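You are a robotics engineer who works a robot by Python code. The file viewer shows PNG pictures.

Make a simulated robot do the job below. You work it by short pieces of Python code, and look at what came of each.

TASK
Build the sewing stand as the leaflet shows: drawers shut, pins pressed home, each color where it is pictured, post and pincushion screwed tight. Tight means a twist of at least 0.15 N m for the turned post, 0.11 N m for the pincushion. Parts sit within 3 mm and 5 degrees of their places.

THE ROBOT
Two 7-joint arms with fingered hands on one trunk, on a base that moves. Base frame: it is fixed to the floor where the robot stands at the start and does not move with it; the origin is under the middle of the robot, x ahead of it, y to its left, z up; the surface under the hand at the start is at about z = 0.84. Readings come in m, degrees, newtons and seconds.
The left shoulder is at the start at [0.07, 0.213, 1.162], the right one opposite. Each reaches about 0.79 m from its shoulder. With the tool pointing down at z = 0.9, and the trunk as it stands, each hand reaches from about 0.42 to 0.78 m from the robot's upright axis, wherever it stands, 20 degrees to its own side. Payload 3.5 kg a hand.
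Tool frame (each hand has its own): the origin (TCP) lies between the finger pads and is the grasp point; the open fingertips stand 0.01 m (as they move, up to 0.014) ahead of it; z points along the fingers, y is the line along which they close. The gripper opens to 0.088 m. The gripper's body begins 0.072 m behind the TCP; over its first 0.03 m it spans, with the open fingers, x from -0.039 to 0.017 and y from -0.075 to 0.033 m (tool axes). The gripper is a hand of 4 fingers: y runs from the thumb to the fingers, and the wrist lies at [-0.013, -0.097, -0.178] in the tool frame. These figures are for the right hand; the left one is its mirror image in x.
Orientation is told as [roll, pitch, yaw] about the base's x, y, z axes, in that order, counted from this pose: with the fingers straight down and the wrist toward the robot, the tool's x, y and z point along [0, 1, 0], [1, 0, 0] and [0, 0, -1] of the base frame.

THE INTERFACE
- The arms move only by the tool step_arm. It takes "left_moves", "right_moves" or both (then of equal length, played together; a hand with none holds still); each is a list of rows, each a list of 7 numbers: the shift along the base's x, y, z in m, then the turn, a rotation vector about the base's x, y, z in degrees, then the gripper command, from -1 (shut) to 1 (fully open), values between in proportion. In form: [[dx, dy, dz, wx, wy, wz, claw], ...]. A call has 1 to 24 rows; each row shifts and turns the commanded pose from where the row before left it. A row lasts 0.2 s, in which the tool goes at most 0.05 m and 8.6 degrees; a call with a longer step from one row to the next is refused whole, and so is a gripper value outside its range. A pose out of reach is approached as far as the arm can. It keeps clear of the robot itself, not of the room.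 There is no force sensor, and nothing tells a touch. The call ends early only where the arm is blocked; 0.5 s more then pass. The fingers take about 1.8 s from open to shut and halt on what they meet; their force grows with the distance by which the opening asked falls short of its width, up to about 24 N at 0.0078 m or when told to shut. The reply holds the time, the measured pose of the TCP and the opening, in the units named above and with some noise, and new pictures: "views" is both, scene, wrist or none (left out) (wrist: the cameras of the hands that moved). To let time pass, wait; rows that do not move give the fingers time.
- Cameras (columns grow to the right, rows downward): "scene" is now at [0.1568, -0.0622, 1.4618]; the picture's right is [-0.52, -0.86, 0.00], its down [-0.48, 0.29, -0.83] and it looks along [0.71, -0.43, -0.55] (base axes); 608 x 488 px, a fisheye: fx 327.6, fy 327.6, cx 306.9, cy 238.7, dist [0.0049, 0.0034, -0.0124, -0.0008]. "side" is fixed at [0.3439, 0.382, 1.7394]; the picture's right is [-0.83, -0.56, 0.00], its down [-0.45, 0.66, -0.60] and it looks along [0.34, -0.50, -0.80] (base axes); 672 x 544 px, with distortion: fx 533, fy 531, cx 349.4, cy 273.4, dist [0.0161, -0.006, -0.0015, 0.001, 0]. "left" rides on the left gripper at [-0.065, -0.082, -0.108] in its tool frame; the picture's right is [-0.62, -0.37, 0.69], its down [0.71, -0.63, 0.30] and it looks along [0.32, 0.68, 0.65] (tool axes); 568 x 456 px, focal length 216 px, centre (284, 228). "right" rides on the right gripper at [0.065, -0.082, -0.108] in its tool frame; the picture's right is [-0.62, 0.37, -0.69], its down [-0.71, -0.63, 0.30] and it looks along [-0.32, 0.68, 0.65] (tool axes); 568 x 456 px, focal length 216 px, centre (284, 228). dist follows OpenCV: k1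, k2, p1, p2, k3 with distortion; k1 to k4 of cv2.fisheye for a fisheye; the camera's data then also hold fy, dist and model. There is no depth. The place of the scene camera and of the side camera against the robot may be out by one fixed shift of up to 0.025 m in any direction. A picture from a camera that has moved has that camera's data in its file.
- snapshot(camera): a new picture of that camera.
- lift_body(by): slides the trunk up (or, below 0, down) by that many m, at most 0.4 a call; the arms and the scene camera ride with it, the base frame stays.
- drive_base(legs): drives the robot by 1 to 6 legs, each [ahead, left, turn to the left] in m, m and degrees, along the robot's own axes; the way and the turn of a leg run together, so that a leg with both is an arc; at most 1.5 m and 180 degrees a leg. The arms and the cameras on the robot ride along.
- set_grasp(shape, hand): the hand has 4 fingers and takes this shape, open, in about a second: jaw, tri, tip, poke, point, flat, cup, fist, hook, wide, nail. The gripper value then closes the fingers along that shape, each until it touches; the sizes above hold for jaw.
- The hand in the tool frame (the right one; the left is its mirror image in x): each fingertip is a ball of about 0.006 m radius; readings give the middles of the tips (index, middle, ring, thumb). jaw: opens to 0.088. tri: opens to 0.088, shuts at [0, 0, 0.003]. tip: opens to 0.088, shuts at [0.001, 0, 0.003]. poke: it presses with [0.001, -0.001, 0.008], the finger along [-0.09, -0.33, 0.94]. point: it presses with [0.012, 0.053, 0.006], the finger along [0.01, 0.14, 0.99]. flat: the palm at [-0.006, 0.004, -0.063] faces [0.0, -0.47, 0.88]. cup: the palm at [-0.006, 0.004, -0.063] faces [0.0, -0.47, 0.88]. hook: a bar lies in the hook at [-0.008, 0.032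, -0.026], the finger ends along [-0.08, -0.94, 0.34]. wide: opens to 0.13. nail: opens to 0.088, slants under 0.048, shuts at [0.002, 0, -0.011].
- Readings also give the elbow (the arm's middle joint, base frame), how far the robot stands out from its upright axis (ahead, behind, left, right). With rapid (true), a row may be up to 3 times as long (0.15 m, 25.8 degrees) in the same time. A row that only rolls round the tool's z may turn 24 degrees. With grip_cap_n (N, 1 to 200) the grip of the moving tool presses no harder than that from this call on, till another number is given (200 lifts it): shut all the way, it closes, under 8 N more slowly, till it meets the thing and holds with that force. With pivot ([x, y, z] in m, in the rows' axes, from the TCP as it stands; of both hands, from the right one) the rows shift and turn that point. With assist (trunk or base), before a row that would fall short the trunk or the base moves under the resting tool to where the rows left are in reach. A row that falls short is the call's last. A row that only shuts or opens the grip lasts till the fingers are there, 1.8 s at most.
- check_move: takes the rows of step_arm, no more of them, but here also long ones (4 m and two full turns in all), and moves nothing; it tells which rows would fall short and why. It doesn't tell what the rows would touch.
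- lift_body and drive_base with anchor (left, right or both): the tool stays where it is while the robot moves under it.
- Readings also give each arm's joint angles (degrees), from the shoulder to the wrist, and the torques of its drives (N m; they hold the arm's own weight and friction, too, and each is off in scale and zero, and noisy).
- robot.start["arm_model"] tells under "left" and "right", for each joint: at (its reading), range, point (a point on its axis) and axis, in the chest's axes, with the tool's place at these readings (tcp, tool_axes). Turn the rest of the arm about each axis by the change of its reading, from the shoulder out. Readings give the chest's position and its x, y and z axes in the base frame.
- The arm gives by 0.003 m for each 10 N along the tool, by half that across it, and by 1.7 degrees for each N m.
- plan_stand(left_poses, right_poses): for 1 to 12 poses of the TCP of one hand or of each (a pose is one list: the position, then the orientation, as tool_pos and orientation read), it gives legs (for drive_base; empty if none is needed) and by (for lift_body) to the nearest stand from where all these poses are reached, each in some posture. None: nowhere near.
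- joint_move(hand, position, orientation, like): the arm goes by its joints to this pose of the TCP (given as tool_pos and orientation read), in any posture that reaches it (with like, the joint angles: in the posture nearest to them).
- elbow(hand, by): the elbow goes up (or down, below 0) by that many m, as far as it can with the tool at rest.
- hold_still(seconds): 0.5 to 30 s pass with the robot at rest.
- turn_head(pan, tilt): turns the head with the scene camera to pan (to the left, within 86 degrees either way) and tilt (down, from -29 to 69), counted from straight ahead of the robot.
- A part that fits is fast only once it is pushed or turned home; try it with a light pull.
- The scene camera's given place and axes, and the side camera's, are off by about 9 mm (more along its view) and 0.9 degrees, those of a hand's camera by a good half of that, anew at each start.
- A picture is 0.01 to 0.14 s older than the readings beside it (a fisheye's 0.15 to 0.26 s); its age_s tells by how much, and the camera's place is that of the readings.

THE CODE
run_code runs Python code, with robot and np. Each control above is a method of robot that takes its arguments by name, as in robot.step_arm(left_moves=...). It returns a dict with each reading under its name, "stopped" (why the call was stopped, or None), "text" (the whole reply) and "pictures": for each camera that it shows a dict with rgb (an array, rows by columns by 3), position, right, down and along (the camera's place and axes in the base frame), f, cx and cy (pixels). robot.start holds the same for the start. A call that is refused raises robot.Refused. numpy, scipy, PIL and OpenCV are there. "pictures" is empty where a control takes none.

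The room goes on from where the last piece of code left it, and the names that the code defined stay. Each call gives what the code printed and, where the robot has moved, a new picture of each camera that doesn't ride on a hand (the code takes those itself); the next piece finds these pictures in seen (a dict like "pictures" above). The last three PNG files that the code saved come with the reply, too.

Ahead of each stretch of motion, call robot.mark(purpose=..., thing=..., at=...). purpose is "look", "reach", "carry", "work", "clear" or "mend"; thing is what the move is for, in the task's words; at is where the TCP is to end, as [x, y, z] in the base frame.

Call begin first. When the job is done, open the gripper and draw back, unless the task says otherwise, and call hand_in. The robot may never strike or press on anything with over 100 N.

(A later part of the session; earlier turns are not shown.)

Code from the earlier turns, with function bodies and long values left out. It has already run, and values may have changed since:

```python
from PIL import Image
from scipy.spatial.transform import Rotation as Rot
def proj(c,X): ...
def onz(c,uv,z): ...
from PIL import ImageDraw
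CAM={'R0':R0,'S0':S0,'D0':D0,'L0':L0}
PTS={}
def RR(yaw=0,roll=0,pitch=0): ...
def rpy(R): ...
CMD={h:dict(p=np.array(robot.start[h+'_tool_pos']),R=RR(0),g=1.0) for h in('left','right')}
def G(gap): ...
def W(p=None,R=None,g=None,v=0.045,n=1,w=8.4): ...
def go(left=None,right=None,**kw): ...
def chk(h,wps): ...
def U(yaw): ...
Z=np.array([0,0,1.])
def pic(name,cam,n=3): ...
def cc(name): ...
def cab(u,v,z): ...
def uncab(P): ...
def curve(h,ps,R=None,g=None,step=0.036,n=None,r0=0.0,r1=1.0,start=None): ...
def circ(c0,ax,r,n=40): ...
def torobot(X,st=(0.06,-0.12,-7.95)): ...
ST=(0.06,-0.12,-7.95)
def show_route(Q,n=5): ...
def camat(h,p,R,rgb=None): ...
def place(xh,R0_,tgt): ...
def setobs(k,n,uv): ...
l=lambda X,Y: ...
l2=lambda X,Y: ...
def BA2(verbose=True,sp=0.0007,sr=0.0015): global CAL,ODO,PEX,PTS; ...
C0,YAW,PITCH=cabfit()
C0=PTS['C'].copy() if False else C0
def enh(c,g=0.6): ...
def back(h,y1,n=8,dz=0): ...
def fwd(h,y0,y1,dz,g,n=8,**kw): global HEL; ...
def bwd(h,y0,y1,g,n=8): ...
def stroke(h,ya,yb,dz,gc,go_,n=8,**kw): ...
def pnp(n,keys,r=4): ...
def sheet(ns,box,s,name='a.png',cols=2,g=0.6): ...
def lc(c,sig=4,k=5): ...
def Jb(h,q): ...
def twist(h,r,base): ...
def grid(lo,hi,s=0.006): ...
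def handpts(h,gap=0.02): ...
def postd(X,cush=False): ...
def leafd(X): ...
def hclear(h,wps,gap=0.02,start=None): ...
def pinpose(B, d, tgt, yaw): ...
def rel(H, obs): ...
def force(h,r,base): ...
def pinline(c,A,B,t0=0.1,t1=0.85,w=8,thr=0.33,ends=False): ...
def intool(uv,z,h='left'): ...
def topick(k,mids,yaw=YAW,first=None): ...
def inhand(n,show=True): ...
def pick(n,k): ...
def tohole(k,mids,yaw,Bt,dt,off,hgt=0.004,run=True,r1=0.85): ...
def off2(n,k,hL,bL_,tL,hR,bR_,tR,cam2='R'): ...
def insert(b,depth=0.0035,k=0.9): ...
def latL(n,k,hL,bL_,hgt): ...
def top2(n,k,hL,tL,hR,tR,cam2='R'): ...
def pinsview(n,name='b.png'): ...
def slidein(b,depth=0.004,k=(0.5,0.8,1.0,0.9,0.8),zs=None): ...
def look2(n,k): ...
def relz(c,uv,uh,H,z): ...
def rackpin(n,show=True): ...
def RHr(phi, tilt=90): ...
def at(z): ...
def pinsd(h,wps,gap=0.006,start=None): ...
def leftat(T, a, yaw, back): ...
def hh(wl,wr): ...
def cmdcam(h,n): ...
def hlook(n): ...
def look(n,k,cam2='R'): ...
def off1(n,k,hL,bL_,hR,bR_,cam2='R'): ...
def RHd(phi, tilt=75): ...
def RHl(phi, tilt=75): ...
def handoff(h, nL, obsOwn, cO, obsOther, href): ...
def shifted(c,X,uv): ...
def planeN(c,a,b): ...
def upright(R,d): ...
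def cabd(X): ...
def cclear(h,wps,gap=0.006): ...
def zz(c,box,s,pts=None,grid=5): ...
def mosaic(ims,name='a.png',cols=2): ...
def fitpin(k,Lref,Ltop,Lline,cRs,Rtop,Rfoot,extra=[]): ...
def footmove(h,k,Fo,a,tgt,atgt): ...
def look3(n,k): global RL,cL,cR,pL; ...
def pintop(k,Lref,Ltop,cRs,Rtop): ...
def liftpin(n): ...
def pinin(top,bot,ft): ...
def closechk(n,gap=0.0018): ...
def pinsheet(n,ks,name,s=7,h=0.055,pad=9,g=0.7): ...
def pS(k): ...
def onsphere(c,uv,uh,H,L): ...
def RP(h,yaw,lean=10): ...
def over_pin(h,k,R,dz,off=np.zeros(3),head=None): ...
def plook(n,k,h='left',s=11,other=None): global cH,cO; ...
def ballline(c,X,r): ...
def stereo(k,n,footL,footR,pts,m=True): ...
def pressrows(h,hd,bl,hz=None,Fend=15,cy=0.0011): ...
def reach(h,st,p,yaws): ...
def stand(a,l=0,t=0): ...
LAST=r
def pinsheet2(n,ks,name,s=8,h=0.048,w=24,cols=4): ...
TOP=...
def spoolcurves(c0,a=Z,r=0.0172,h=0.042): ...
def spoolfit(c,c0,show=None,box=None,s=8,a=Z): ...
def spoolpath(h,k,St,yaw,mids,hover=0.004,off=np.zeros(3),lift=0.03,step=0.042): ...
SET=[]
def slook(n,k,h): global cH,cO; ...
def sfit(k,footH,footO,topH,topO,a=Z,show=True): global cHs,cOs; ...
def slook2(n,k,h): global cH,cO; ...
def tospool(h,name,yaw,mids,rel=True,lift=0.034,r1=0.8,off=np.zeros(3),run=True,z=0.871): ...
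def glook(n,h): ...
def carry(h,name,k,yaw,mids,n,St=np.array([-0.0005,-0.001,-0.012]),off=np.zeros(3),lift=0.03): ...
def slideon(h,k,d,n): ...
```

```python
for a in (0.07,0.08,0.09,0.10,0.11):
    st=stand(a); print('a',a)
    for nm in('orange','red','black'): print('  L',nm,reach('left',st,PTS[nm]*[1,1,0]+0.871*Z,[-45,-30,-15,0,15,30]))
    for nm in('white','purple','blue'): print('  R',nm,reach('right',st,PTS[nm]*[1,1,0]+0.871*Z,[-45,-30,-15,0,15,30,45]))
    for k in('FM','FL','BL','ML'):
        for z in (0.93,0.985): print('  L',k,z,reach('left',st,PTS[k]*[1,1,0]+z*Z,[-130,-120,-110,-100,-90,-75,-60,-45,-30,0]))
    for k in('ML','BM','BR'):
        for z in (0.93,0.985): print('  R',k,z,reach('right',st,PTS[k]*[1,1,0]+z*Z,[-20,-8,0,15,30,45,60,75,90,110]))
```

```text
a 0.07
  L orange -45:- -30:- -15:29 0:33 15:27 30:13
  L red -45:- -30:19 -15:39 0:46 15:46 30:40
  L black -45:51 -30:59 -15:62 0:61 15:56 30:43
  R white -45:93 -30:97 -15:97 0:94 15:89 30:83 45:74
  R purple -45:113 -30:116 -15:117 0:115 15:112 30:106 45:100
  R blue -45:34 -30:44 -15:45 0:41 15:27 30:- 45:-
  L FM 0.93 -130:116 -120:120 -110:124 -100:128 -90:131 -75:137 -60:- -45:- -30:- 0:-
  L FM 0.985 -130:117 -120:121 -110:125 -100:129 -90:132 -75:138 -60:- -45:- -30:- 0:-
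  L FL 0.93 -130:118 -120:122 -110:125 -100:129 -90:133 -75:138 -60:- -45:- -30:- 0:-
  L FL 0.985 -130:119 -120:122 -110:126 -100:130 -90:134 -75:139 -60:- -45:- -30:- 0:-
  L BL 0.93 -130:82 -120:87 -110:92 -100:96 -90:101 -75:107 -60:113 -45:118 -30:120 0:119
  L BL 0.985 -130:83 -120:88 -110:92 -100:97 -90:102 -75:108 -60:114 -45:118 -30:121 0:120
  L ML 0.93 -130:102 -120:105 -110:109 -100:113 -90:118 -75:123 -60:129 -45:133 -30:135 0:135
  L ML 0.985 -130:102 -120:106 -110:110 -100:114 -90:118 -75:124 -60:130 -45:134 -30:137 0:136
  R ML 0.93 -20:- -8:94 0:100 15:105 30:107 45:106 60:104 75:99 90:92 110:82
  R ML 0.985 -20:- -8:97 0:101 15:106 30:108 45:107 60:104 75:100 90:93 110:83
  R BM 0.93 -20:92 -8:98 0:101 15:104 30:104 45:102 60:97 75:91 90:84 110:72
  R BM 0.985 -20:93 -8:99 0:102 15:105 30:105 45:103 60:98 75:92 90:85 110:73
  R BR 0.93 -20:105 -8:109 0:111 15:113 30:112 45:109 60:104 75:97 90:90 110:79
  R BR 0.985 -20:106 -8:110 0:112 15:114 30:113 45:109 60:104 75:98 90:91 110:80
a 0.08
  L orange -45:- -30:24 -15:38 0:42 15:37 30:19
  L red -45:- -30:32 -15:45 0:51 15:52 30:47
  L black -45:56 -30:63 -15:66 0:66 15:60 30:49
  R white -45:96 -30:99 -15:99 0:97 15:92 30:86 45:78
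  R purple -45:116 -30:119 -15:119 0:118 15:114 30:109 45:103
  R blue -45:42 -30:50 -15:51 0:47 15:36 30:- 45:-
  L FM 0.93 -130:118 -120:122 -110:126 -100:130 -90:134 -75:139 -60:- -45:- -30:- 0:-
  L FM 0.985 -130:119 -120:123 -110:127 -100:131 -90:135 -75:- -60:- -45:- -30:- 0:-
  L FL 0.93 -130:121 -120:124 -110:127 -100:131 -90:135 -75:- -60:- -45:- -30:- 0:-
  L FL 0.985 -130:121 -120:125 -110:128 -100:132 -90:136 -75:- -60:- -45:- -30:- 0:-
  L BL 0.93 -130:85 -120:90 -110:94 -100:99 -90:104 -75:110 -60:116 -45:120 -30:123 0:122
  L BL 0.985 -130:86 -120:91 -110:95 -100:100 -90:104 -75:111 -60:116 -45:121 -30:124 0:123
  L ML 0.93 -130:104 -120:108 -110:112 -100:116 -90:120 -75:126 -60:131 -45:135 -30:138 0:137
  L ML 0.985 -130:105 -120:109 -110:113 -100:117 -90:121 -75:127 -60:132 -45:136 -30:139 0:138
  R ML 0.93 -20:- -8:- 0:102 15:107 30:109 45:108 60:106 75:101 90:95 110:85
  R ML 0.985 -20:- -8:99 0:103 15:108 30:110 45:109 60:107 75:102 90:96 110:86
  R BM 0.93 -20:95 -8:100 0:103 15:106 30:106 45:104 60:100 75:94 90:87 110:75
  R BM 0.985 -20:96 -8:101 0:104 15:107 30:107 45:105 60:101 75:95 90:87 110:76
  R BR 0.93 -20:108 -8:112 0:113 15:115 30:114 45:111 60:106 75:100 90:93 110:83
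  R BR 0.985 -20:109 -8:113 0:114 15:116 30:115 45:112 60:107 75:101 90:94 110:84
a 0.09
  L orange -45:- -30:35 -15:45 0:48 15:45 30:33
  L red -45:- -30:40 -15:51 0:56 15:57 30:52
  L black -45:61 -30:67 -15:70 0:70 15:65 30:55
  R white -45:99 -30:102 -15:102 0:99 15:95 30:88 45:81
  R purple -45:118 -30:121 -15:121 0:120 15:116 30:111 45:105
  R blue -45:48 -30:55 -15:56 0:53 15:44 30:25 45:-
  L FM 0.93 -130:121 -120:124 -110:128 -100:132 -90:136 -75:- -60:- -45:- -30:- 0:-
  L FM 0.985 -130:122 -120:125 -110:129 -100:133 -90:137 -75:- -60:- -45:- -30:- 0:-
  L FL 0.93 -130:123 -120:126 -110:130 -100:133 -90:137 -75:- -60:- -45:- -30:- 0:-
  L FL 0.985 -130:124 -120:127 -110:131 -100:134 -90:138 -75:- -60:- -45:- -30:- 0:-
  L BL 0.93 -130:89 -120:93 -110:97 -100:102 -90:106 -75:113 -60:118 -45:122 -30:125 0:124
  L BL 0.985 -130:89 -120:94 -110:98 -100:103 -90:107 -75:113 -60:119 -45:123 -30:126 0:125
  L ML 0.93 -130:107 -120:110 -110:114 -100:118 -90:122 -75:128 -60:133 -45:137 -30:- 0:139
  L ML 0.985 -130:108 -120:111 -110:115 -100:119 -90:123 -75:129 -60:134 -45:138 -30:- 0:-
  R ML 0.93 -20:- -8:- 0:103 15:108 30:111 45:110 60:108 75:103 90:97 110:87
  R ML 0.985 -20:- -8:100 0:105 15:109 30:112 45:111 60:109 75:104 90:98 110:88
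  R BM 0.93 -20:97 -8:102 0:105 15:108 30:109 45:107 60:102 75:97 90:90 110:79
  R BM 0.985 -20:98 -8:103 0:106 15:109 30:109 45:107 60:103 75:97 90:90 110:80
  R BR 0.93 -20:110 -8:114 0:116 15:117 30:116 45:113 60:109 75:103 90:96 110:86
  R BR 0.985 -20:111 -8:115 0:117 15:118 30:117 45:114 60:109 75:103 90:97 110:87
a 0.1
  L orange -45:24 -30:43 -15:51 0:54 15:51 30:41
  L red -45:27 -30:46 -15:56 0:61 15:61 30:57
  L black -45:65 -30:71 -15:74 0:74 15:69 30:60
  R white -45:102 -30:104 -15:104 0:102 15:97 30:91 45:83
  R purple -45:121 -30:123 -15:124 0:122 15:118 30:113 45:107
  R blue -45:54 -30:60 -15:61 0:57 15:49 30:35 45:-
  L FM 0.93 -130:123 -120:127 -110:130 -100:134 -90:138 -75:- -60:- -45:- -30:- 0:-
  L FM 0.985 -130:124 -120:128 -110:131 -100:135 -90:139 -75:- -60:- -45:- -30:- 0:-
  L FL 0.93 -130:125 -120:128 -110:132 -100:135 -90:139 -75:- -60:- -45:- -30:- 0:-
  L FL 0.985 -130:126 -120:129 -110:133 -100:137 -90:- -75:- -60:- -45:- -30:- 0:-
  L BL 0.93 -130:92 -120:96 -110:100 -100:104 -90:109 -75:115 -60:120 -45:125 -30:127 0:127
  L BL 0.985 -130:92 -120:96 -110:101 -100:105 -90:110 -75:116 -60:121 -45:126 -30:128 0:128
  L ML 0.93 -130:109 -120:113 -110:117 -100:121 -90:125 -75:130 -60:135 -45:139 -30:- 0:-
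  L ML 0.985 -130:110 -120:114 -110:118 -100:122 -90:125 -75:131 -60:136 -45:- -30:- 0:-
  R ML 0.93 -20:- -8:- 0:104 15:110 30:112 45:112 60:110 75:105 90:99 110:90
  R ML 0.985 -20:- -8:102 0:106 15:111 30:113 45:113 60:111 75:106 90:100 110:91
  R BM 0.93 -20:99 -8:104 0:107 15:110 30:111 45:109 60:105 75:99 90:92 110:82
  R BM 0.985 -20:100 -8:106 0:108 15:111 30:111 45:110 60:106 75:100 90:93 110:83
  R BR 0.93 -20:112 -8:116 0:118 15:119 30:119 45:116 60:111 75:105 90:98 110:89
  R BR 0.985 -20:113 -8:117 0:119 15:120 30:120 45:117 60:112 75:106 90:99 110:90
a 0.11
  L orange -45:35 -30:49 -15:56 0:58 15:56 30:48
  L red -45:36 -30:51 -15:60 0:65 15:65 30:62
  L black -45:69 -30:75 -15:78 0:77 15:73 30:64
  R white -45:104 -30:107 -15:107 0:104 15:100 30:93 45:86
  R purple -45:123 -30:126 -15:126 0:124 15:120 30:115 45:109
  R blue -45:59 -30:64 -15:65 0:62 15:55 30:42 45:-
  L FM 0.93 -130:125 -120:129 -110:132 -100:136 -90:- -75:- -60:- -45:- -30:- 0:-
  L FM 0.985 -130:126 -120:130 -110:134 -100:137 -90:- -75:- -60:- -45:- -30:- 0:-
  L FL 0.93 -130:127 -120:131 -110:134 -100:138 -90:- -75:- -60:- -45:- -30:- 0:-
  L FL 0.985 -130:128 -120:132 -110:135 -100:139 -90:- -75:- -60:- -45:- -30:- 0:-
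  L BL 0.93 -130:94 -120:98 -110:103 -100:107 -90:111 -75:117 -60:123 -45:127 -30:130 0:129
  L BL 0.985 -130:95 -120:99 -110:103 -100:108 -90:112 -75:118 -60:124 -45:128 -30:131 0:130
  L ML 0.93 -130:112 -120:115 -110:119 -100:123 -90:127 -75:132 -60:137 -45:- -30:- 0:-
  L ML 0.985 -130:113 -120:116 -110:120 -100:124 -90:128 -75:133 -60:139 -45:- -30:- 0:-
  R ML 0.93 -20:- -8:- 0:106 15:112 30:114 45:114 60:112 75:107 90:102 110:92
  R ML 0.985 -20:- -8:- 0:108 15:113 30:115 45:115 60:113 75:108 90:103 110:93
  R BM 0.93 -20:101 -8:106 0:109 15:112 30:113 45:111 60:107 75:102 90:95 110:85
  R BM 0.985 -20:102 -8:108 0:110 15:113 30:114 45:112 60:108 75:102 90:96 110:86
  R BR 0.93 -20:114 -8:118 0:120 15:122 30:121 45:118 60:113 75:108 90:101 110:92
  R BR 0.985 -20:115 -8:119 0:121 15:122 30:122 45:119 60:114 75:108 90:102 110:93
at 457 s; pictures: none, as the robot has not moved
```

```python
from scipy.spatial import cKDTree
A=0.085; st=stand(A)
for k,ys in(('FM',(-95,-100,-105,-110,-120)),('FL',(-95,-100,-110,-120)),('BL',(-45,-60,-75,-90,-100))):
    for y in ys:
        print(k,y,end=' '); hclear('left',[W(PTS[k]+z*Z,RR(y)) for z in(0.085,0.06,0.03)],0.046)
PL=handpts('left',.046)[::3]; PR=handpts('right',.046)[::3]
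TL=cKDTree(np.vstack([PL@RR(-105).T+PTS['FM']+z*Z for z in(0.03,0.06,0.095)]))
for yaw in(30,45,60,75):
  for x in(0.46,0.48,0.50,0.52):
    for y in(-0.24,-0.27,-0.30):
        p=np.array([x,y,0.985]); rr=reach('right',st,p,[yaw])
        if rr.endswith('-'): continue
        c=camat('right',p,RR(yaw)); d=PTS['FM']-c['position']; d2=PTS['FL']-c['position']
        print(yaw,x,y,rr,'hh',round(TL.query(PR@RR(yaw).T+p)[0].min()*1000),'az',round(np.degrees(np.arctan2(d[1],d[0]))),round(np.degrees(np.arctan2(d2[1],d2[0]))),'dist',round(np.linalg.norm(d),3),np.round(proj(c,[PTS['FM'],PTS['FM']+0.095*Z,PTS['FL'],PTS['FL']+0.095*Z])).astype(int).tolist())
```

```text
FM -95 post [13 13  9] leaflet min 198
FM -100 post [13 13  9] leaflet min 199
FM -105 post [13 13  9] leaflet min 196
FM -110 post [12 12  8] leaflet min 194
FM -120 post [9 9 6] leaflet min 191
FL -95 post [15 15 15] leaflet min 197
FL -100 post [17 17 17] leaflet min 199
FL -110 post [25 25 25] leaflet min 194
FL -120 post [33 33 31] leaflet min 191
BL -45 post [55 41 35] leaflet min 69
BL -60 post [59 59 49] leaflet min 70
BL -75 post [53 53 45] leaflet min 74
BL -90 post [41 41 41] leaflet min 80
BL -100 post [33 33 33] leaflet min 84
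30 0.52 -0.24 30:138 hh 33 az 55 64 dist 0.224 [[141, 170], [185, 88], [131, 103], [166, -4]]
30 0.52 -0.27 30:139 hh 58 az 62 68 dist 0.238 [[130, 137], [168, 40], [120, 73], [151, -47]]
30 0.52 -0.3 30:139 hh 85 az 66 70 dist 0.256 [[119, 105], [151, -7], [110, 43], [136, -88]]
45 0.5 -0.24 45:139 hh 13 az 54 62 dist 0.244 [[197, 171], [253, 109], [201, 122], [252, 51]]
45 0.5 -0.27 45:139 hh 37 az 60 66 dist 0.261 [[195, 145], [248, 77], [199, 100], [247, 25]]
45 0.5 -0.3 45:139 hh 66 az 64 68 dist 0.28 [[193, 122], [243, 48], [198, 80], [243, 1]]
45 0.52 -0.24 45:134 hh 27 az 61 67 dist 0.237 [[176, 165], [229, 95], [183, 114], [231, 34]]
45 0.52 -0.27 45:135 hh 48 az 66 70 dist 0.254 [[175, 139], [224, 61], [182, 91], [227, 7]]
45 0.52 -0.3 45:135 hh 73 az 69 72 dist 0.274 [[173, 114], [220, 30], [180, 70], [223, -18]]
60 0.48 -0.24 60:139 hh 6 az 56 62 dist 0.264 [[239, 185], [299, 140], [250, 148], [304, 99]]
60 0.48 -0.27 60:139 hh 35 az 60 65 dist 0.282 [[242, 165], [298, 116], [252, 132], [304, 81]]
60 0.48 -0.3 60:138 hh 64 az 64 68 dist 0.303 [[244, 147], [298, 96], [254, 117], [303, 66]]
60 0.5 -0.24 60:134 hh 1 az 61 67 dist 0.257 [[224, 178], [282, 126], [238, 140], [291, 85]]
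60 0.5 -0.27 60:134 hh 30 az 65 69 dist 0.276 [[227, 157], [283, 102], [240, 123], [291, 67]]
60 0.5 -0.3 60:134 hh 60 az 68 71 dist 0.296 [[230, 139], [284, 81], [242, 108], [291, 52]]
60 0.52 -0.24 60:130 hh 17 az 67 71 dist 0.251 [[207, 169], [264, 110], [224, 131], [276, 70]]
60 0.52 -0.27 60:130 hh 36 az 71 73 dist 0.27 [[211, 148], [266, 86], [227, 114], [277, 52]]
60 0.52 -0.3 60:129 hh 63 az 73 75 dist 0.291 [[216, 129], [267, 65], [230, 99], [278, 36]]
75 0.46 -0.24 75:138 hh 14 az 58 63 dist 0.282 [[270, 208], [332, 175], [286, 180], [341, 144]]
75 0.46 -0.27 75:138 hh 43 az 62 66 dist 0.301 [[276, 192], [334, 156], [289, 167], [342, 131]]
75 0.46 -0.3 75:137 hh 72 az 65 68 dist 0.323 [[280, 178], [336, 141], [293, 155], [343, 119]]
75 0.48 -0.24 75:133 hh 9 az 63 67 dist 0.274 [[259, 199], [320, 161], [276, 171], [331, 132]]
75 0.48 -0.27 75:133 hh 38 az 66 70 dist 0.294 [[265, 183], [323, 143], [280, 158], [333, 119]]
75 0.48 -0.3 75:133 hh 67 az 69 71 dist 0.316 [[270, 169], [326, 128], [284, 147], [335, 107]]
75 0.5 -0.24 75:129 hh 5 az 68 71 dist 0.268 [[246, 189], [307, 146], [266, 161], [321, 118]]
75 0.5 -0.27 75:129 hh 33 az 71 73 dist 0.289 [[254, 173], [311, 129], [271, 149], [323, 106]]
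75 0.5 -0.3 75:128 hh 62 az 73 75 dist 0.311 [[260, 159], [315, 114], [276, 138], [326, 95]]
75 0.52 -0.24 75:124 hh 5 az 74 76 dist 0.264 [[233, 179], [292, 130], [255, 151], [309, 104]]
75 0.52 -0.27 75:124 hh 30 az 76 77 dist 0.285 [[241, 163], [298, 113], [261, 139], [313, 92]]
75 0.52 -0.3 75:123 hh 60 az 78 79 dist 0.307 [[248, 148], [302, 99], [266, 128], [316, 81]]
at 457 s; pictures: none, as the robot has not moved
```

```python
SET.append('FR')
p0=CMD['right']['p'].copy(); OBS=np.array([0.505,-0.275,0.985]); pe=OBS-A*U(ST[2])
first=[W(g=G(0.046)),W(p0+0.014*Z),W(p0+0.034*Z)]
wl=first+curve('right',[p0+[-0.012,-0.018,0.048],pe],RR(55),g=G(0.052),step=0.04,start=dict(p=first[-1]['p'],R=CMD['right']['R'],g=G(0.046)))
hclear('right',wl,0.05); pinsd('right',wl,0.05); chk('right',wl)
```

```text
post [ 22  22  22  39  64  92 113] leaflet min 184
pins [ 0  0  0 12 16 32 52]
every row is in reach
right fingertips at the last pose, as now bent (base frame): [[0.425, -0.243, 0.98], [0.437, -0.251, 0.98], [0.434, -0.28, 1.036], [0.408, -0.281, 0.981]]
at 457 s; pictures: scene, side
```

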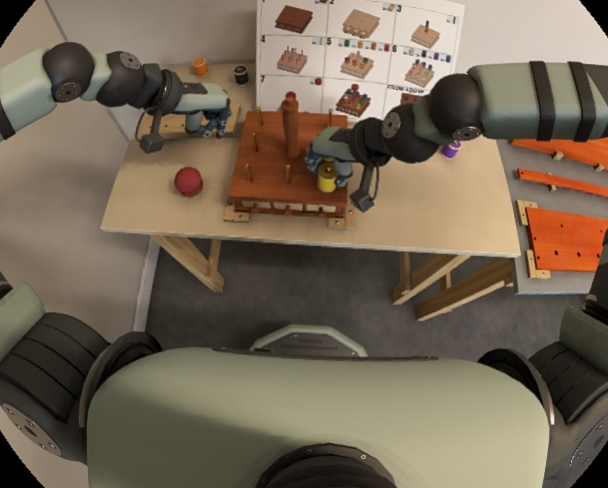

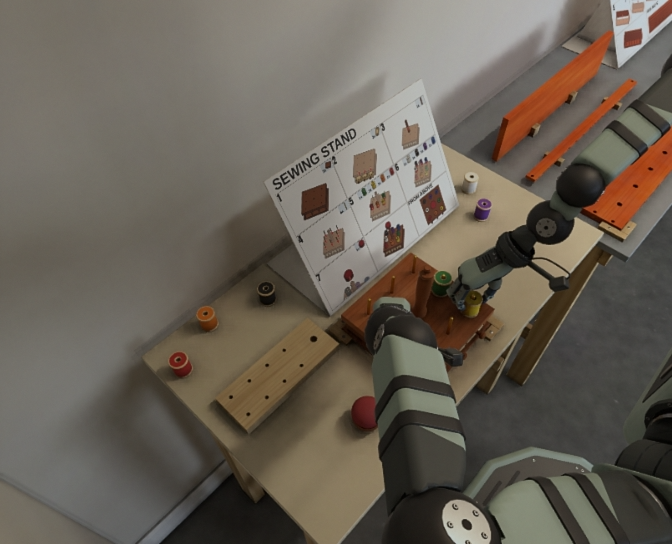

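```python
c=cc('S191')
for uv in[(222,291),(394,303),(417,319),(295,325),(256,345),(366,355)]: print(uv,np.round(torobot(onz(c,uv,0.0)),3),np.round(torobot(onz(c,uv,0.3)),3))
robot.mark(purpose='clear',thing='yellow spool',at=[float(v) for v in pe])
go(right=wl)
pic('R192','right',3); Image.fromarray(enh(CAM['R192'],.8)['rgb']).resize((1136,912),Image.LANCZOS).save('a.png')
```

```text
(222, 291) [0.403 0.391 0.   ] [0.344 0.309 0.3  ]
(394, 303) [ 0.392 -0.365  0.   ] [ 0.336 -0.284  0.3  ]
(417, 319) [ 0.322 -0.471  0.   ] [ 0.281 -0.367  0.3  ]
(295, 325) [0.279 0.06  0.   ] [0.247 0.05  0.3  ]
(256, 345) [0.181 0.218 0.   ] [0.171 0.173 0.3  ]
(366, 355) [ 0.164 -0.244  0.   ] [ 0.157 -0.189  0.3  ]
right t 460.4 pos [ 0.4205 -0.2648  0.9822] rpy [0.1, 0.1, 55.1] err mm [-0.3 -1.6 -2.8] deg [-0.   0.1  0.1] gap 0.0516 q [133.9, 47.1, 49.6, 136.1, 31.1, -1.5, -65.7] tau [8.78, -3.98, 4.76, -2.03, -0.92, 0.04, 0.09]
at 460 s; pictures: scene, side, a.png
```

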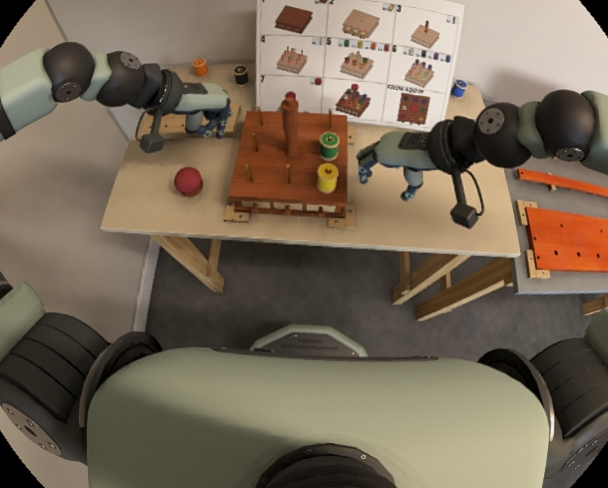

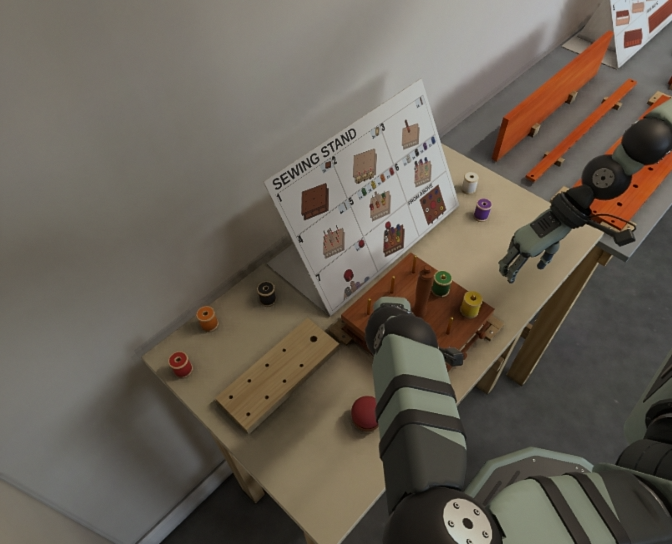

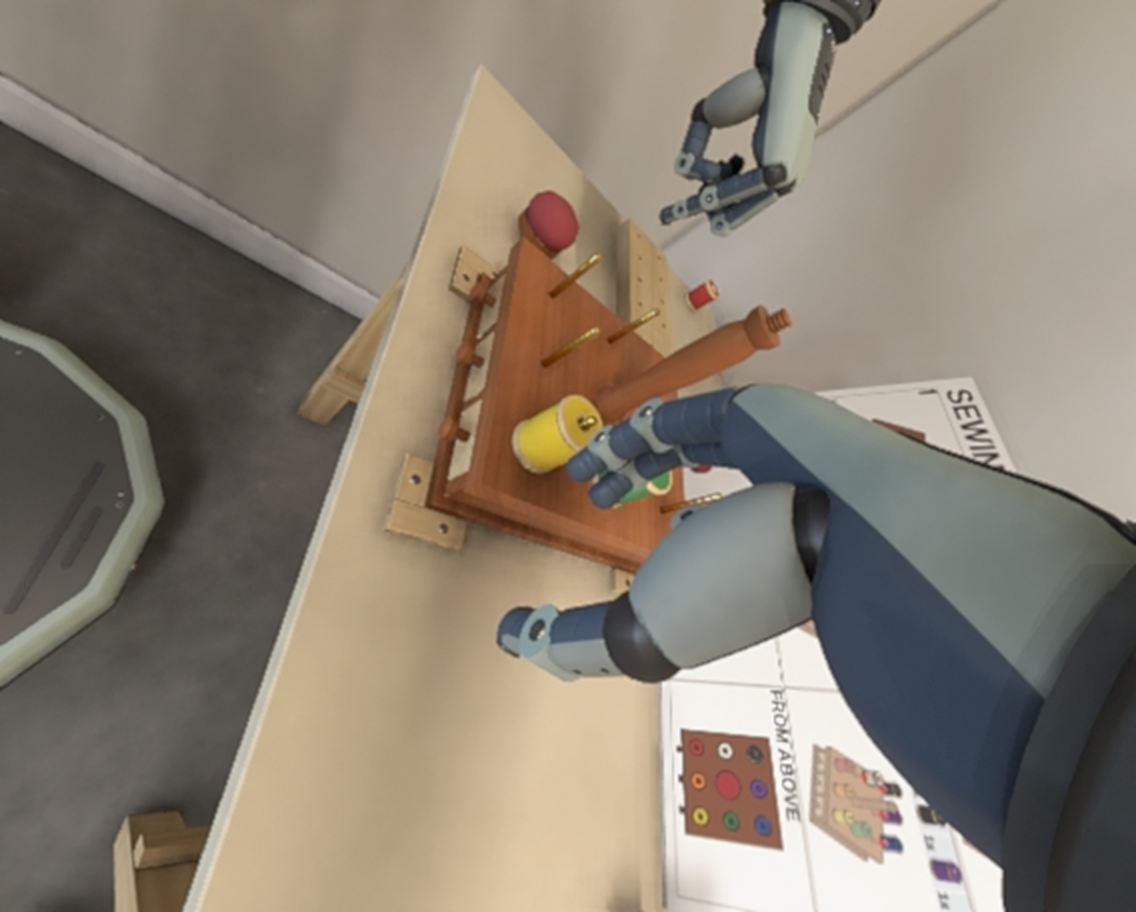

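```python
robot.mark(purpose='reach',thing='orange spool',at=[float(v) for v in PTS['orange']*[1,1,0]+0.871*Z])
r=robot.set_grasp(shape='tri',hand='left'); LAST=r; CMD['left']['g']=1.0
pic('L192','left',4); pic('S192','scene',4); pic('R192','right',4); pic('D192','side',4)
pre=[robot.snapshot(camera='left') for _ in range(1)]
r0=LAST; print(r0['text'][:900])
r=robot.drive_base(legs=[[A,0,0]]); LAST=r; print(r['text'])
pic('L193','left',4); pic('S193','scene',4); pic('R193','right',4); pic('D193','side',4)
```

```text
time: 461.3
left_tool_pos: [0.5367, -0.0137, 0.9852]
left_orientation: [-0.1, -0.1, -59.8]
left_finger_gap: 0.0796
left_shape: tri
left_fingertips: [[-0.0074, 0.0447, 0.0039], [0.008, 0.0445, 0.004], [0.021, -0.0058, -0.0458], [0.0003, -0.0468, 0.0012]]
left_joint angles: [135.5, 54.0, 42.6, 120.7, 32.8, -9.4, -73.9]
left_joint torques: [9.34, -3.76, 7.05, -0.87, -0.88, -0.02, -0.05]
left_elbow: [0.3357, 0.2836, 1.2803]
right_tool_pos: [0.4201, -0.2644, 0.9824]
right_orientation: [0.1, 0.1, 55.1]
right_finger_gap: 0.0516
right_shape: tri
right_fingertips: [[0.0079, 0.0324, 0.003], [-0.0068, 0.0319, 0.0036], [-0.0207, -0.0062, -0.0459], [-0.0002, -0.0325, 0.0031]]
right_joint angles: [134.0, 47.1, 49.7, 136.2, 31.1, -1.4, -65.5]
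right_joint torques: [8.31, -3.75, 4.57, -1.83, -1.03, 0.16, 0.02]
right_elbow: [0.2397, -0.5645, 1.2977]
trunk travel left (down, up): [-0.724, 0.116]
robot x, y
time: 463.4
left_tool_pos: [0.6193, -0.0266, 0.9853]
left_orientation: [-0.1, -0.2, -59.8]
left_finger_gap: 0.0859
left_shape: tri
left_fingertips: [[-0.0064, 0.0486, 0.002], [0.0075, 0.0491, 0.0036], [0.021, -0.0058, -0.0458], [-0.0002, -0.0507, 0.0016]]
left_joint angles: [135.5, 54.0, 42.6, 120.8, 32.8, -9.4, -73.9]
left_joint torques: [9.73, -3.36, 6.9, -0.42, -0.8, 0.07, -0.01]
left_elbow: [0.4203, 0.2708, 1.2812]
right_tool_pos: [0.5012, -0.2769, 0.9827]
right_orientation: [0.1, 0.1, 55.1]
right_finger_gap: 0.0516
right_shape: tri
right_fingertips: [[0.0079, 0.0324, 0.003], [-0.0068, 0.0319, 0.0036], [-0.0207, -0.0062, -0.0459], [-0.0002, -0.0325, 0.0031]]
right_joint angles: [134.0, 47.1, 49.6, 136.3, 31.1, -1.3, -65.5]
right_joint torques: [9.19, -2.67, 4.8, -1.31, -0.84, 0.1, 0.07]
right_elbow: [0.3219, -0.5788, 1.302]
trunk travel left (down, up): [-0.724, 0.116]
robot x, y, heading: [0.1419, -0.1376, -8.1]
stands out: [0.509, 0.265, 0.517, 0.488]
chest position: [0.1458, -0.1342, 1.162]
chest axes: [[0.9904, -0.1384, -0.0027], [0.1384, 0.9904, -0.0003], [0.0027, -0.0001, 1.0]]
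head pan, tilt: [5.0, 68.8]
at 463 s; pictures: scene, side
```

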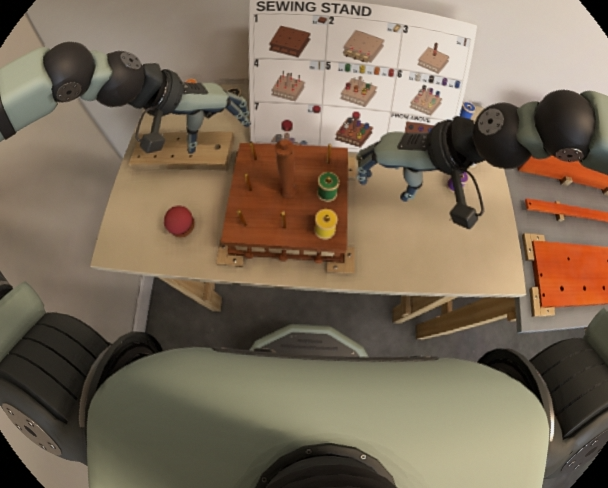

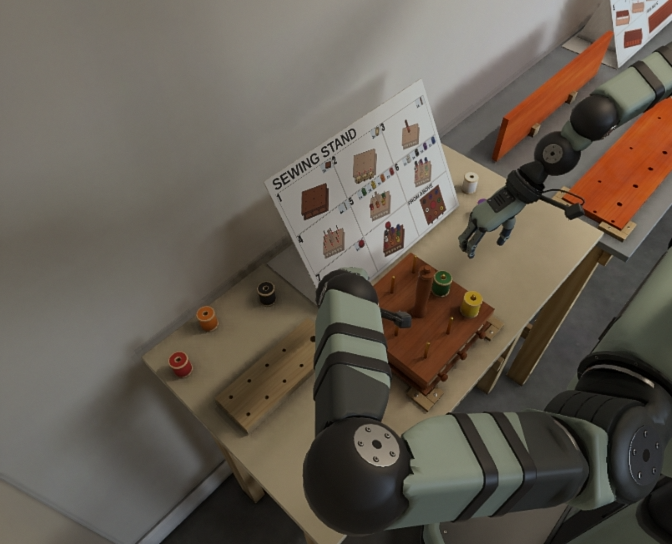

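```python
dl=np.array([0.0825,-0.0128,0]); ST0=ST; ST=(ST[0]+dl[0],ST[1]+dl[1],-7.97); STD=(*ST,0)
for h in CMD: CMD[h]['p']=CMD[h]['p']+dl
ims=[]
for n in(192,193):
  for a,ks,w in(('L',('FM','BL','FL'),22),('R',('FM','FL','ML'),16),('S',('FM','FL','BL'),14)):
    c=cc(a+str(n))
    for k in ks:
        u=proj(c,[PTS[k],PTS[k]+TOP[k]]); m=u[0].astype(int); x0,y0=max(0,m[0]-w),max(0,m[1]-w)
        im=zz(enh(c,.75),(x0,y0,x0+2*w,y0+2*w),220/(2*w),u,grid=10).resize((220,220)); ImageDraw.Draw(im).text((100,200),a+str(n)+k,fill=(255,255,0)); ims.append(im)
M=Image.new('RGB',(220*6,220*3))
for i,im in enumerate(ims):
    n,j=divmod(i,9); M.paste(im,((j%3+3*n)*220,(j//3)*220))
M.save('a.png')
Image.fromarray(enh(CAM['L193'],.8)['rgb']).resize((1136,912),Image.LANCZOS).save('b.png')
Image.fromarray(enh(CAM['R193'],.8)['rgb']).resize((1136,912),Image.LANCZOS).save('c.png')
```

```text
at 463 s; pictures: a.png, b.png, c.png
```

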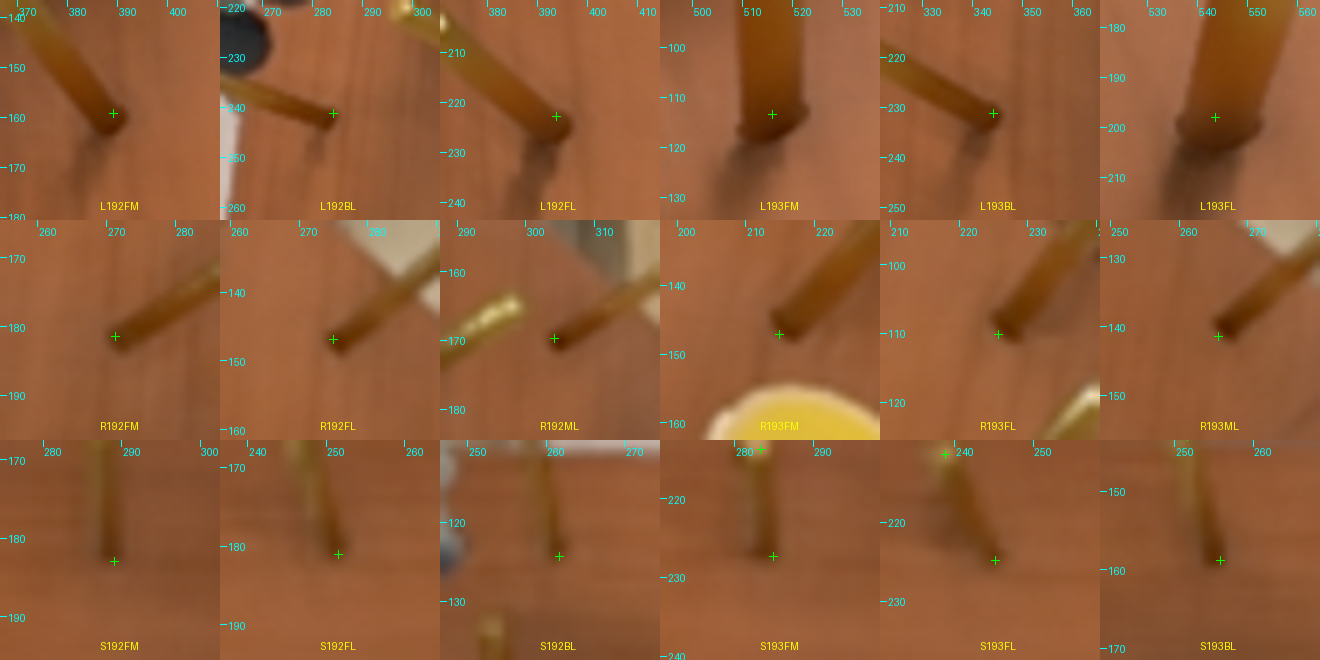

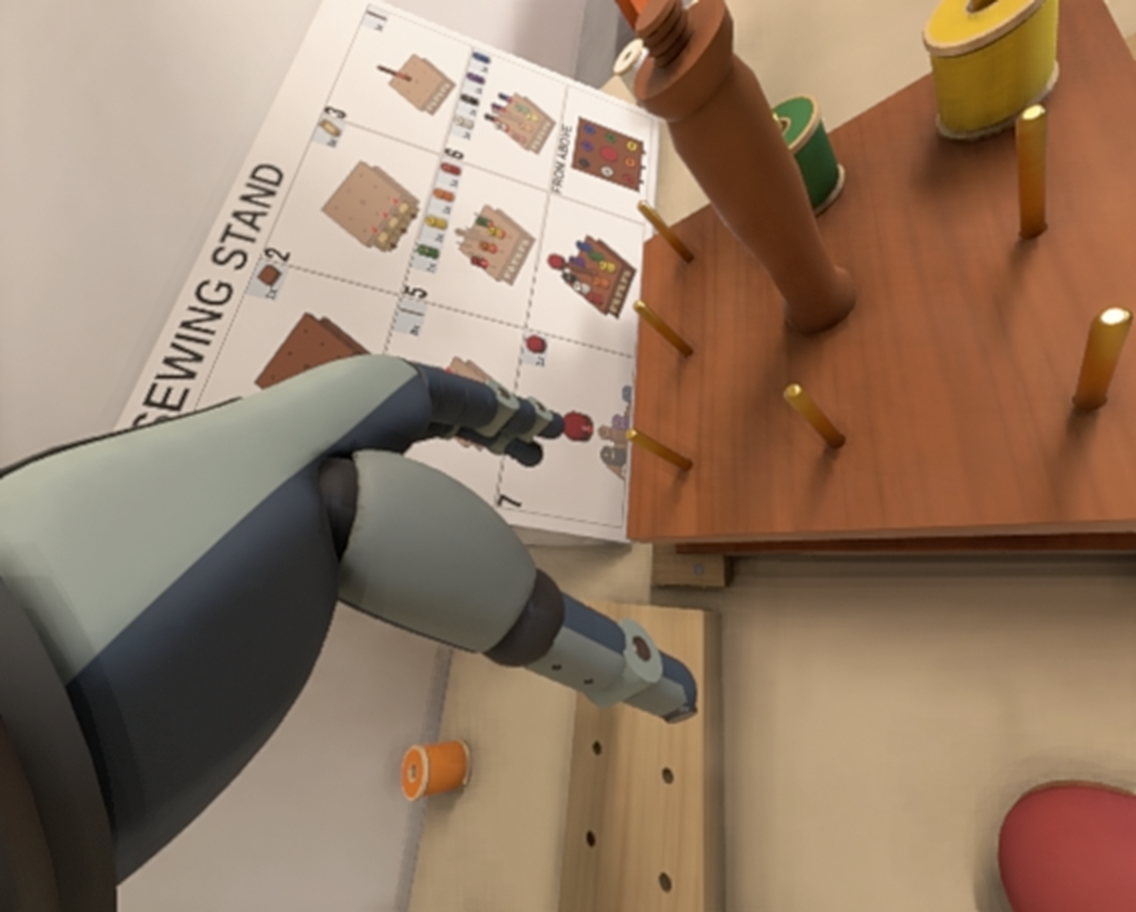

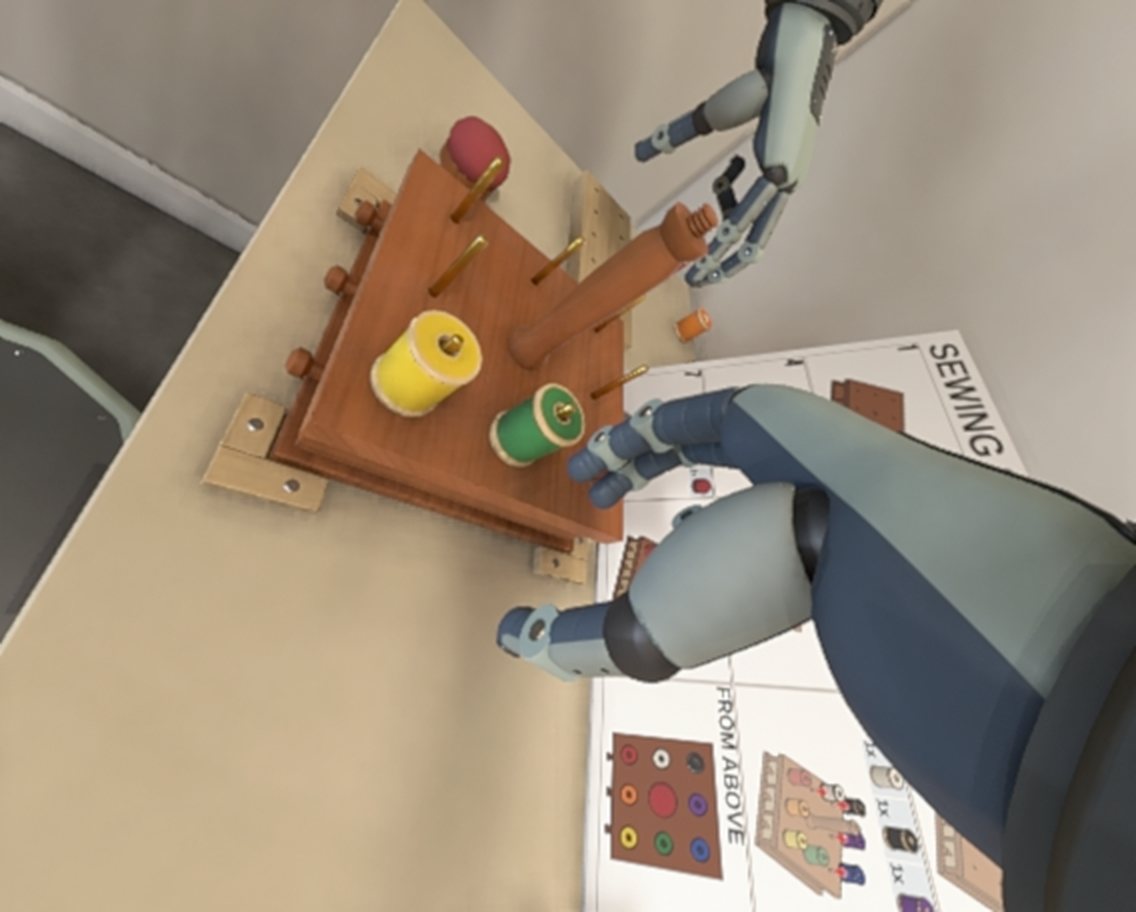

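```python
cD=cc('D193'); cL=cc('L193'); cR=cc('R193')
print('table back edge',[np.round(uncab(onz(cD,uv,0.8393)),3) for uv in[(143,358),(267,264)]])
print('skirting top',[np.round(uncab(onz(cD,uv,z)),3) for uv in[(136,352),(280,246)] for z in(0.0,0.08)])
for k in('orange','red','black'): print(k,np.round(uncab(PTS[k]),3))
ims=[]
for c,k,w in((cL,'orange',26),(cR,'orange',18),(cD,'orange',20),(cD,'red',20),(cD,'black',20)):
    X=PTS[k]; m=proj(c,X-0.02*Z)[0].astype(int); box=(m[0]-w,m[1]-w,m[0]+w,m[1]+w); s=300/(2*w); im=zz(enh(c,.75),box,s,None,grid=10); D=ImageDraw.Draw(im)
    for C in [circ(X,Z,0.0148),circ(X,Z,0.005),circ(X-0.041*Z,Z,0.0165)]: D.line([((u-box[0]+.5)*s,(v-box[1]+.5)*s) for u,v in proj(c,C)],fill=(0,255,255))
    ims.append(im.resize((300,300)))
mosaic(ims,'a.png'); print({k:PTS[k] for k in('orange','red','black')})
```

```text
table back edge [array([ 0.334,  0.397, -0.061]), array([ 0.331,  0.089, -0.061])]
skirting top [array([ 0.936,  0.317, -0.9  ]), array([ 0.881,  0.325, -0.82 ]), array([ 0.923, -0.385, -0.9  ]), array([ 0.868, -0.344, -0.82 ])]
orange [ 0.3    0.266 -0.018]
red [ 0.258  0.36  -0.018]
black [ 0.261  0.151 -0.018]
{'orange': array([0.8862, 0.0858, 0.8818]), 'red': array([0.8585, 0.1849, 0.8818]), 'black': array([ 0.8304, -0.0229,  0.8819])}
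at 463 s; pictures: a.png
```

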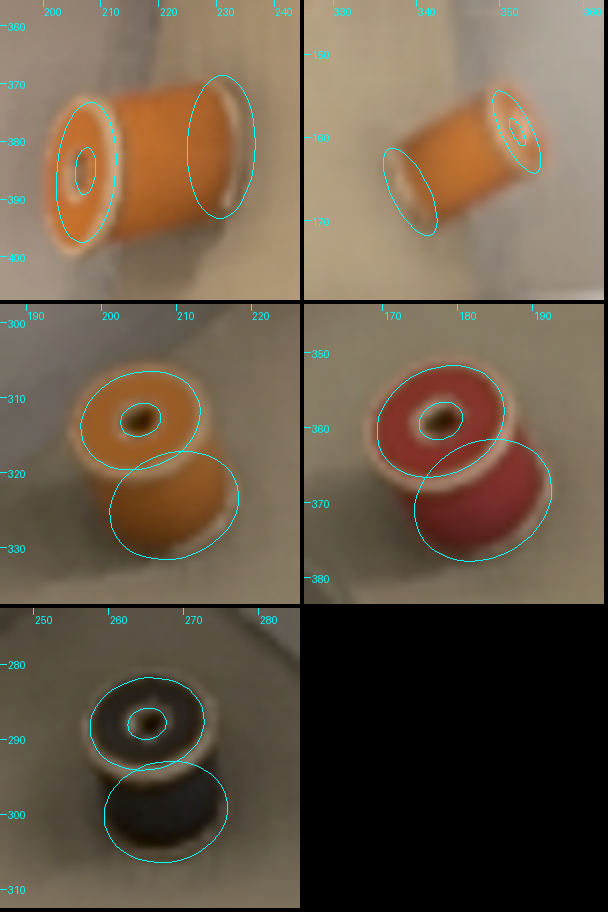

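```python
def leafd(X):
    q=(X-np.array([C0[0],C0[1],0]))@Rot.from_euler('z',YAW,degrees=True).as_matrix(); n=np.array([-.266,.15]); n/=np.linalg.norm(n)
    d=(q[:,0]-.135)*n[0]+(X[:,2]-.8393)*n[1]; dv=np.maximum(np.maximum(q[:,1]-0.093,-0.322-q[:,1]),0); dz=np.maximum(X[:,2]-1.11,0)
    return np.sqrt(np.maximum(d,0)**2+dv**2+dz**2)
PTS['orange']=PTS['orange']+[0.001,0.0008,0]
pg=PTS['orange']*[1,1,0]+0.871*Z; offL=np.array([-0.001,0.0,-0.001])
mids=[cab(0.15,0.195,0.075),pg+[-0.03,-0.004,0.056]]
wl=tospool('left','orange',-5,mids,rel=False,run=False,off=offL); chk('left',wl); print(len(wl))
```

```text
post [109 116 123 138 156 176 199 222 241 257 257 257 257] leaflet min 77
pins [ 38  67  99 127 128 132 139 152 165 176 174 174 174]
every row is in reach
left fingertips at the last pose, as now bent (base frame): [[0.937, 0.077, 0.868], [0.938, 0.092, 0.867], [0.884, 0.11, 0.916], [0.839, 0.093, 0.869]]
13
at 463 s; pictures: scene, side
```

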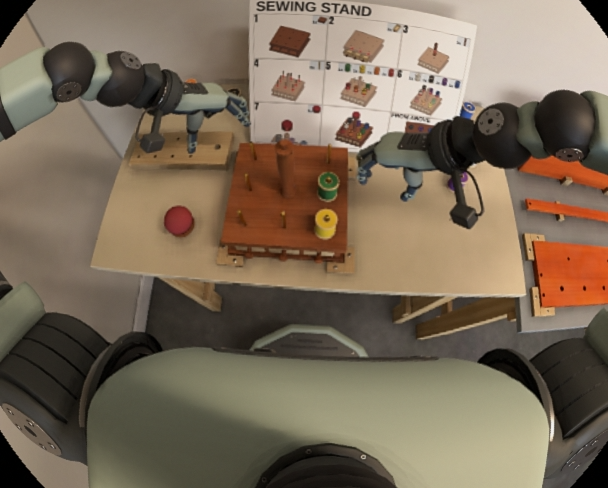

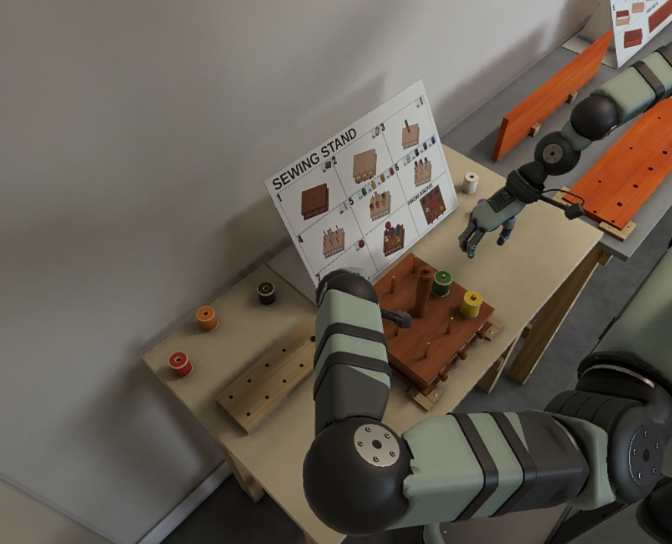

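```python
tospool('left','orange',-5,mids,rel=False,off=offL); glook(194,'left')
```

```text
post [109 116 123 138 156 176 199 222 241 257 257 257 257] leaflet min 77
pins [ 38  67  99 127 128 132 139 152 165 176 174 174 174]
left t 466.6 pos [0.8877 0.0877 0.8714] rpy [-0.1, -0.4, -4.9] err mm [1.5 1.1 1.4] deg [-0.1 -0.4  0.1] gap 0.0531 q [97.7, 25.5, 41.4, 45.6, 26.5, -12.2, -46.2] tau [16.35, 0.13, 4.36, -2.57, -0.67, 0.15, -0.05]
[[-0.0066, 0.0315, 0.004], [0.0064, 0.0319, 0.0031], [0.021, -0.0058, -0.0458], [-0.0003, -0.0322, 0.0031]]
at 467 s; pictures: scene, side, a.png
```

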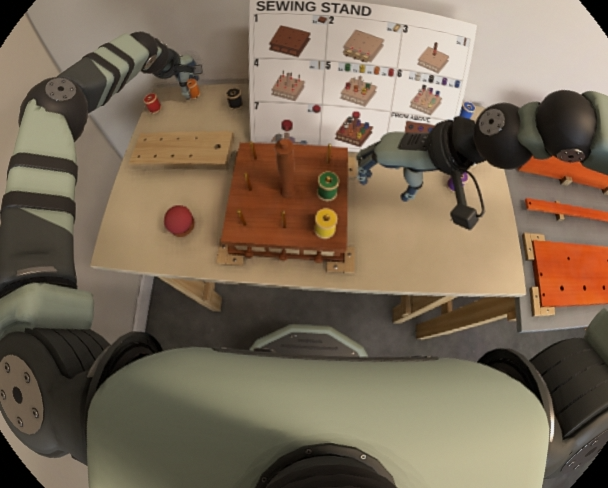

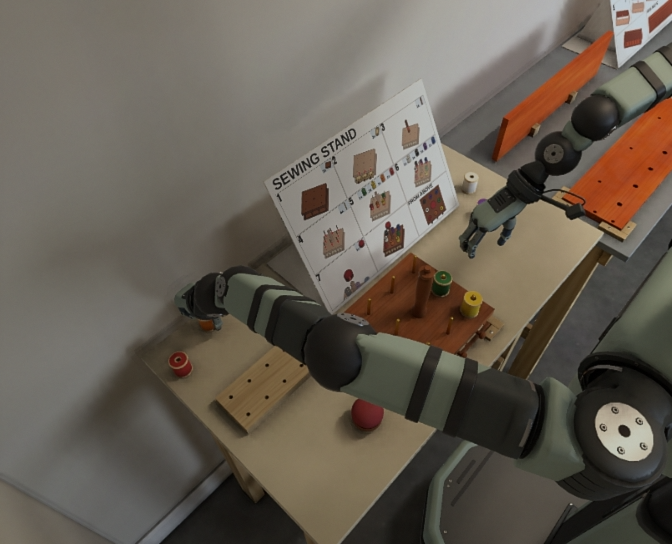

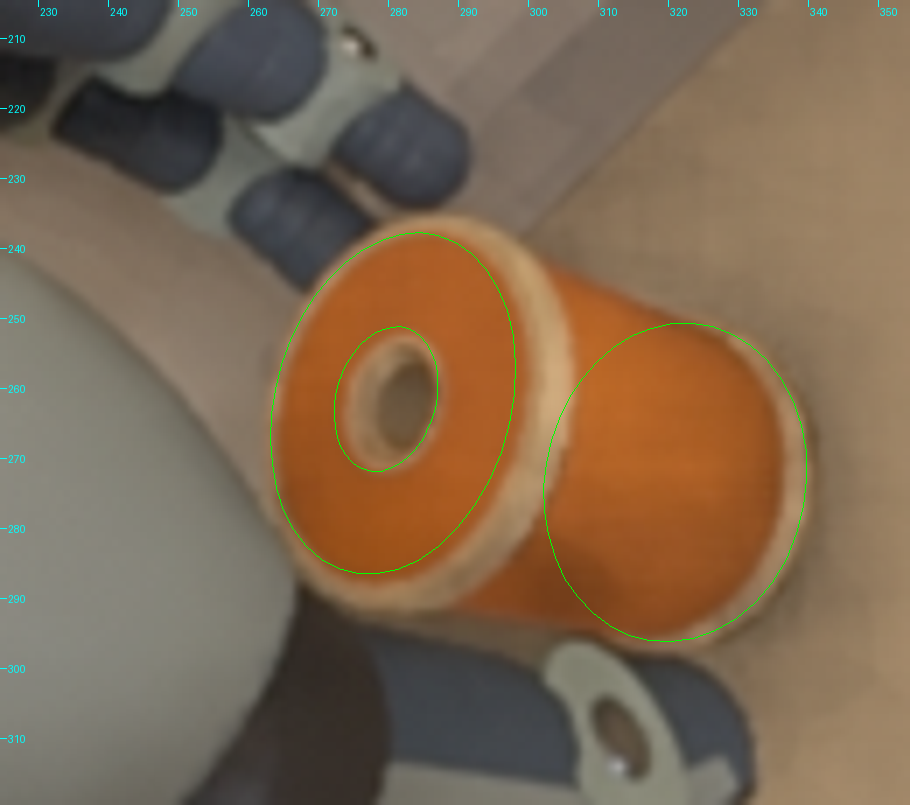

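```python
StL=np.array([0.0005,-0.001,-0.012])
def hh2(h,wl,gap=0.046,gapo=0.052):
    o='right' if h=='left' else 'left'; T=cKDTree(handpts(o,gapo)[::2]@CMD[o]['R'].T+CMD[o]['p']); P=handpts(h,gap)[::3]; p,R=CMD[h]['p'],CMD[h]['R']; out=[]
    for w in wl:
        p=p if w['p'] is None else np.array(w['p']); R=R if w['R'] is None else w['R']; out.append(T.query(P@R.T+p)[0].min())
    print('hands',np.round(np.array(out)*1000).astype(int))
mids=[cab(0.22,0.25,0.065),cab(0.05,0.18,0.098),cab(-0.055,0.07,0.104)]
offP=np.array([-0.001,0.001,-0.001])
wl=spoolpath('left','FM',StL,-102,mids,hover=0.005,off=offP); chk('left',wl); hh2('left',wl); print(len(wl))
for w in wl: print(np.round(uncab(w['p']),3), None if w['R'] is None else np.round(rpy(w['R'])[2]))
```

```text
spool clear [ 99  31  50  69  85  97 106 114 113 101  90  74  51  36  25  24  28  36  34  34]
post [257 257 243 232 224 220 210 200 193 159 124  92  70  48  23  16  16  14  14  14] leaflet min 84
every row is in reach
left fingertips at the last pose, as now bent (base frame): [[0.474, -0.153, 0.978], [0.488, -0.156, 0.979], [0.509, -0.121, 1.028], [0.494, -0.091, 0.979]]
hands [339 339 334 330 326 321 311 301 292 257 223 191 162 139 113  86  62  37  37  37]
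20
[ 0.3    0.267 -0.022] None
[ 0.3    0.267 -0.   ] None
[0.282 0.264 0.019] -12.0
[0.263 0.26  0.038] -19.0
[0.241 0.255 0.054] -26.0
[0.216 0.249 0.066] -34.0
[0.186 0.24  0.075] -41.0
[0.152 0.228 0.083] -48.0
[0.115 0.213 0.09 ] -55.0
[0.078 0.196 0.095] -62.0
[0.045 0.177 0.098] -69.0
[0.013 0.154 0.101] -76.0
[-0.016  0.128  0.102] -83.0
[-0.038  0.101  0.104] -91.0
[-0.053  0.075  0.104] -98.0
[-0.061  0.051  0.103] -102.0
[-0.065  0.026  0.099] -102.0
[-0.066 -0.     0.094] -102.0
[-0.066 -0.     0.085] None
[-0.066 -0.     0.082] None
at 467 s; pictures: scene, side
```

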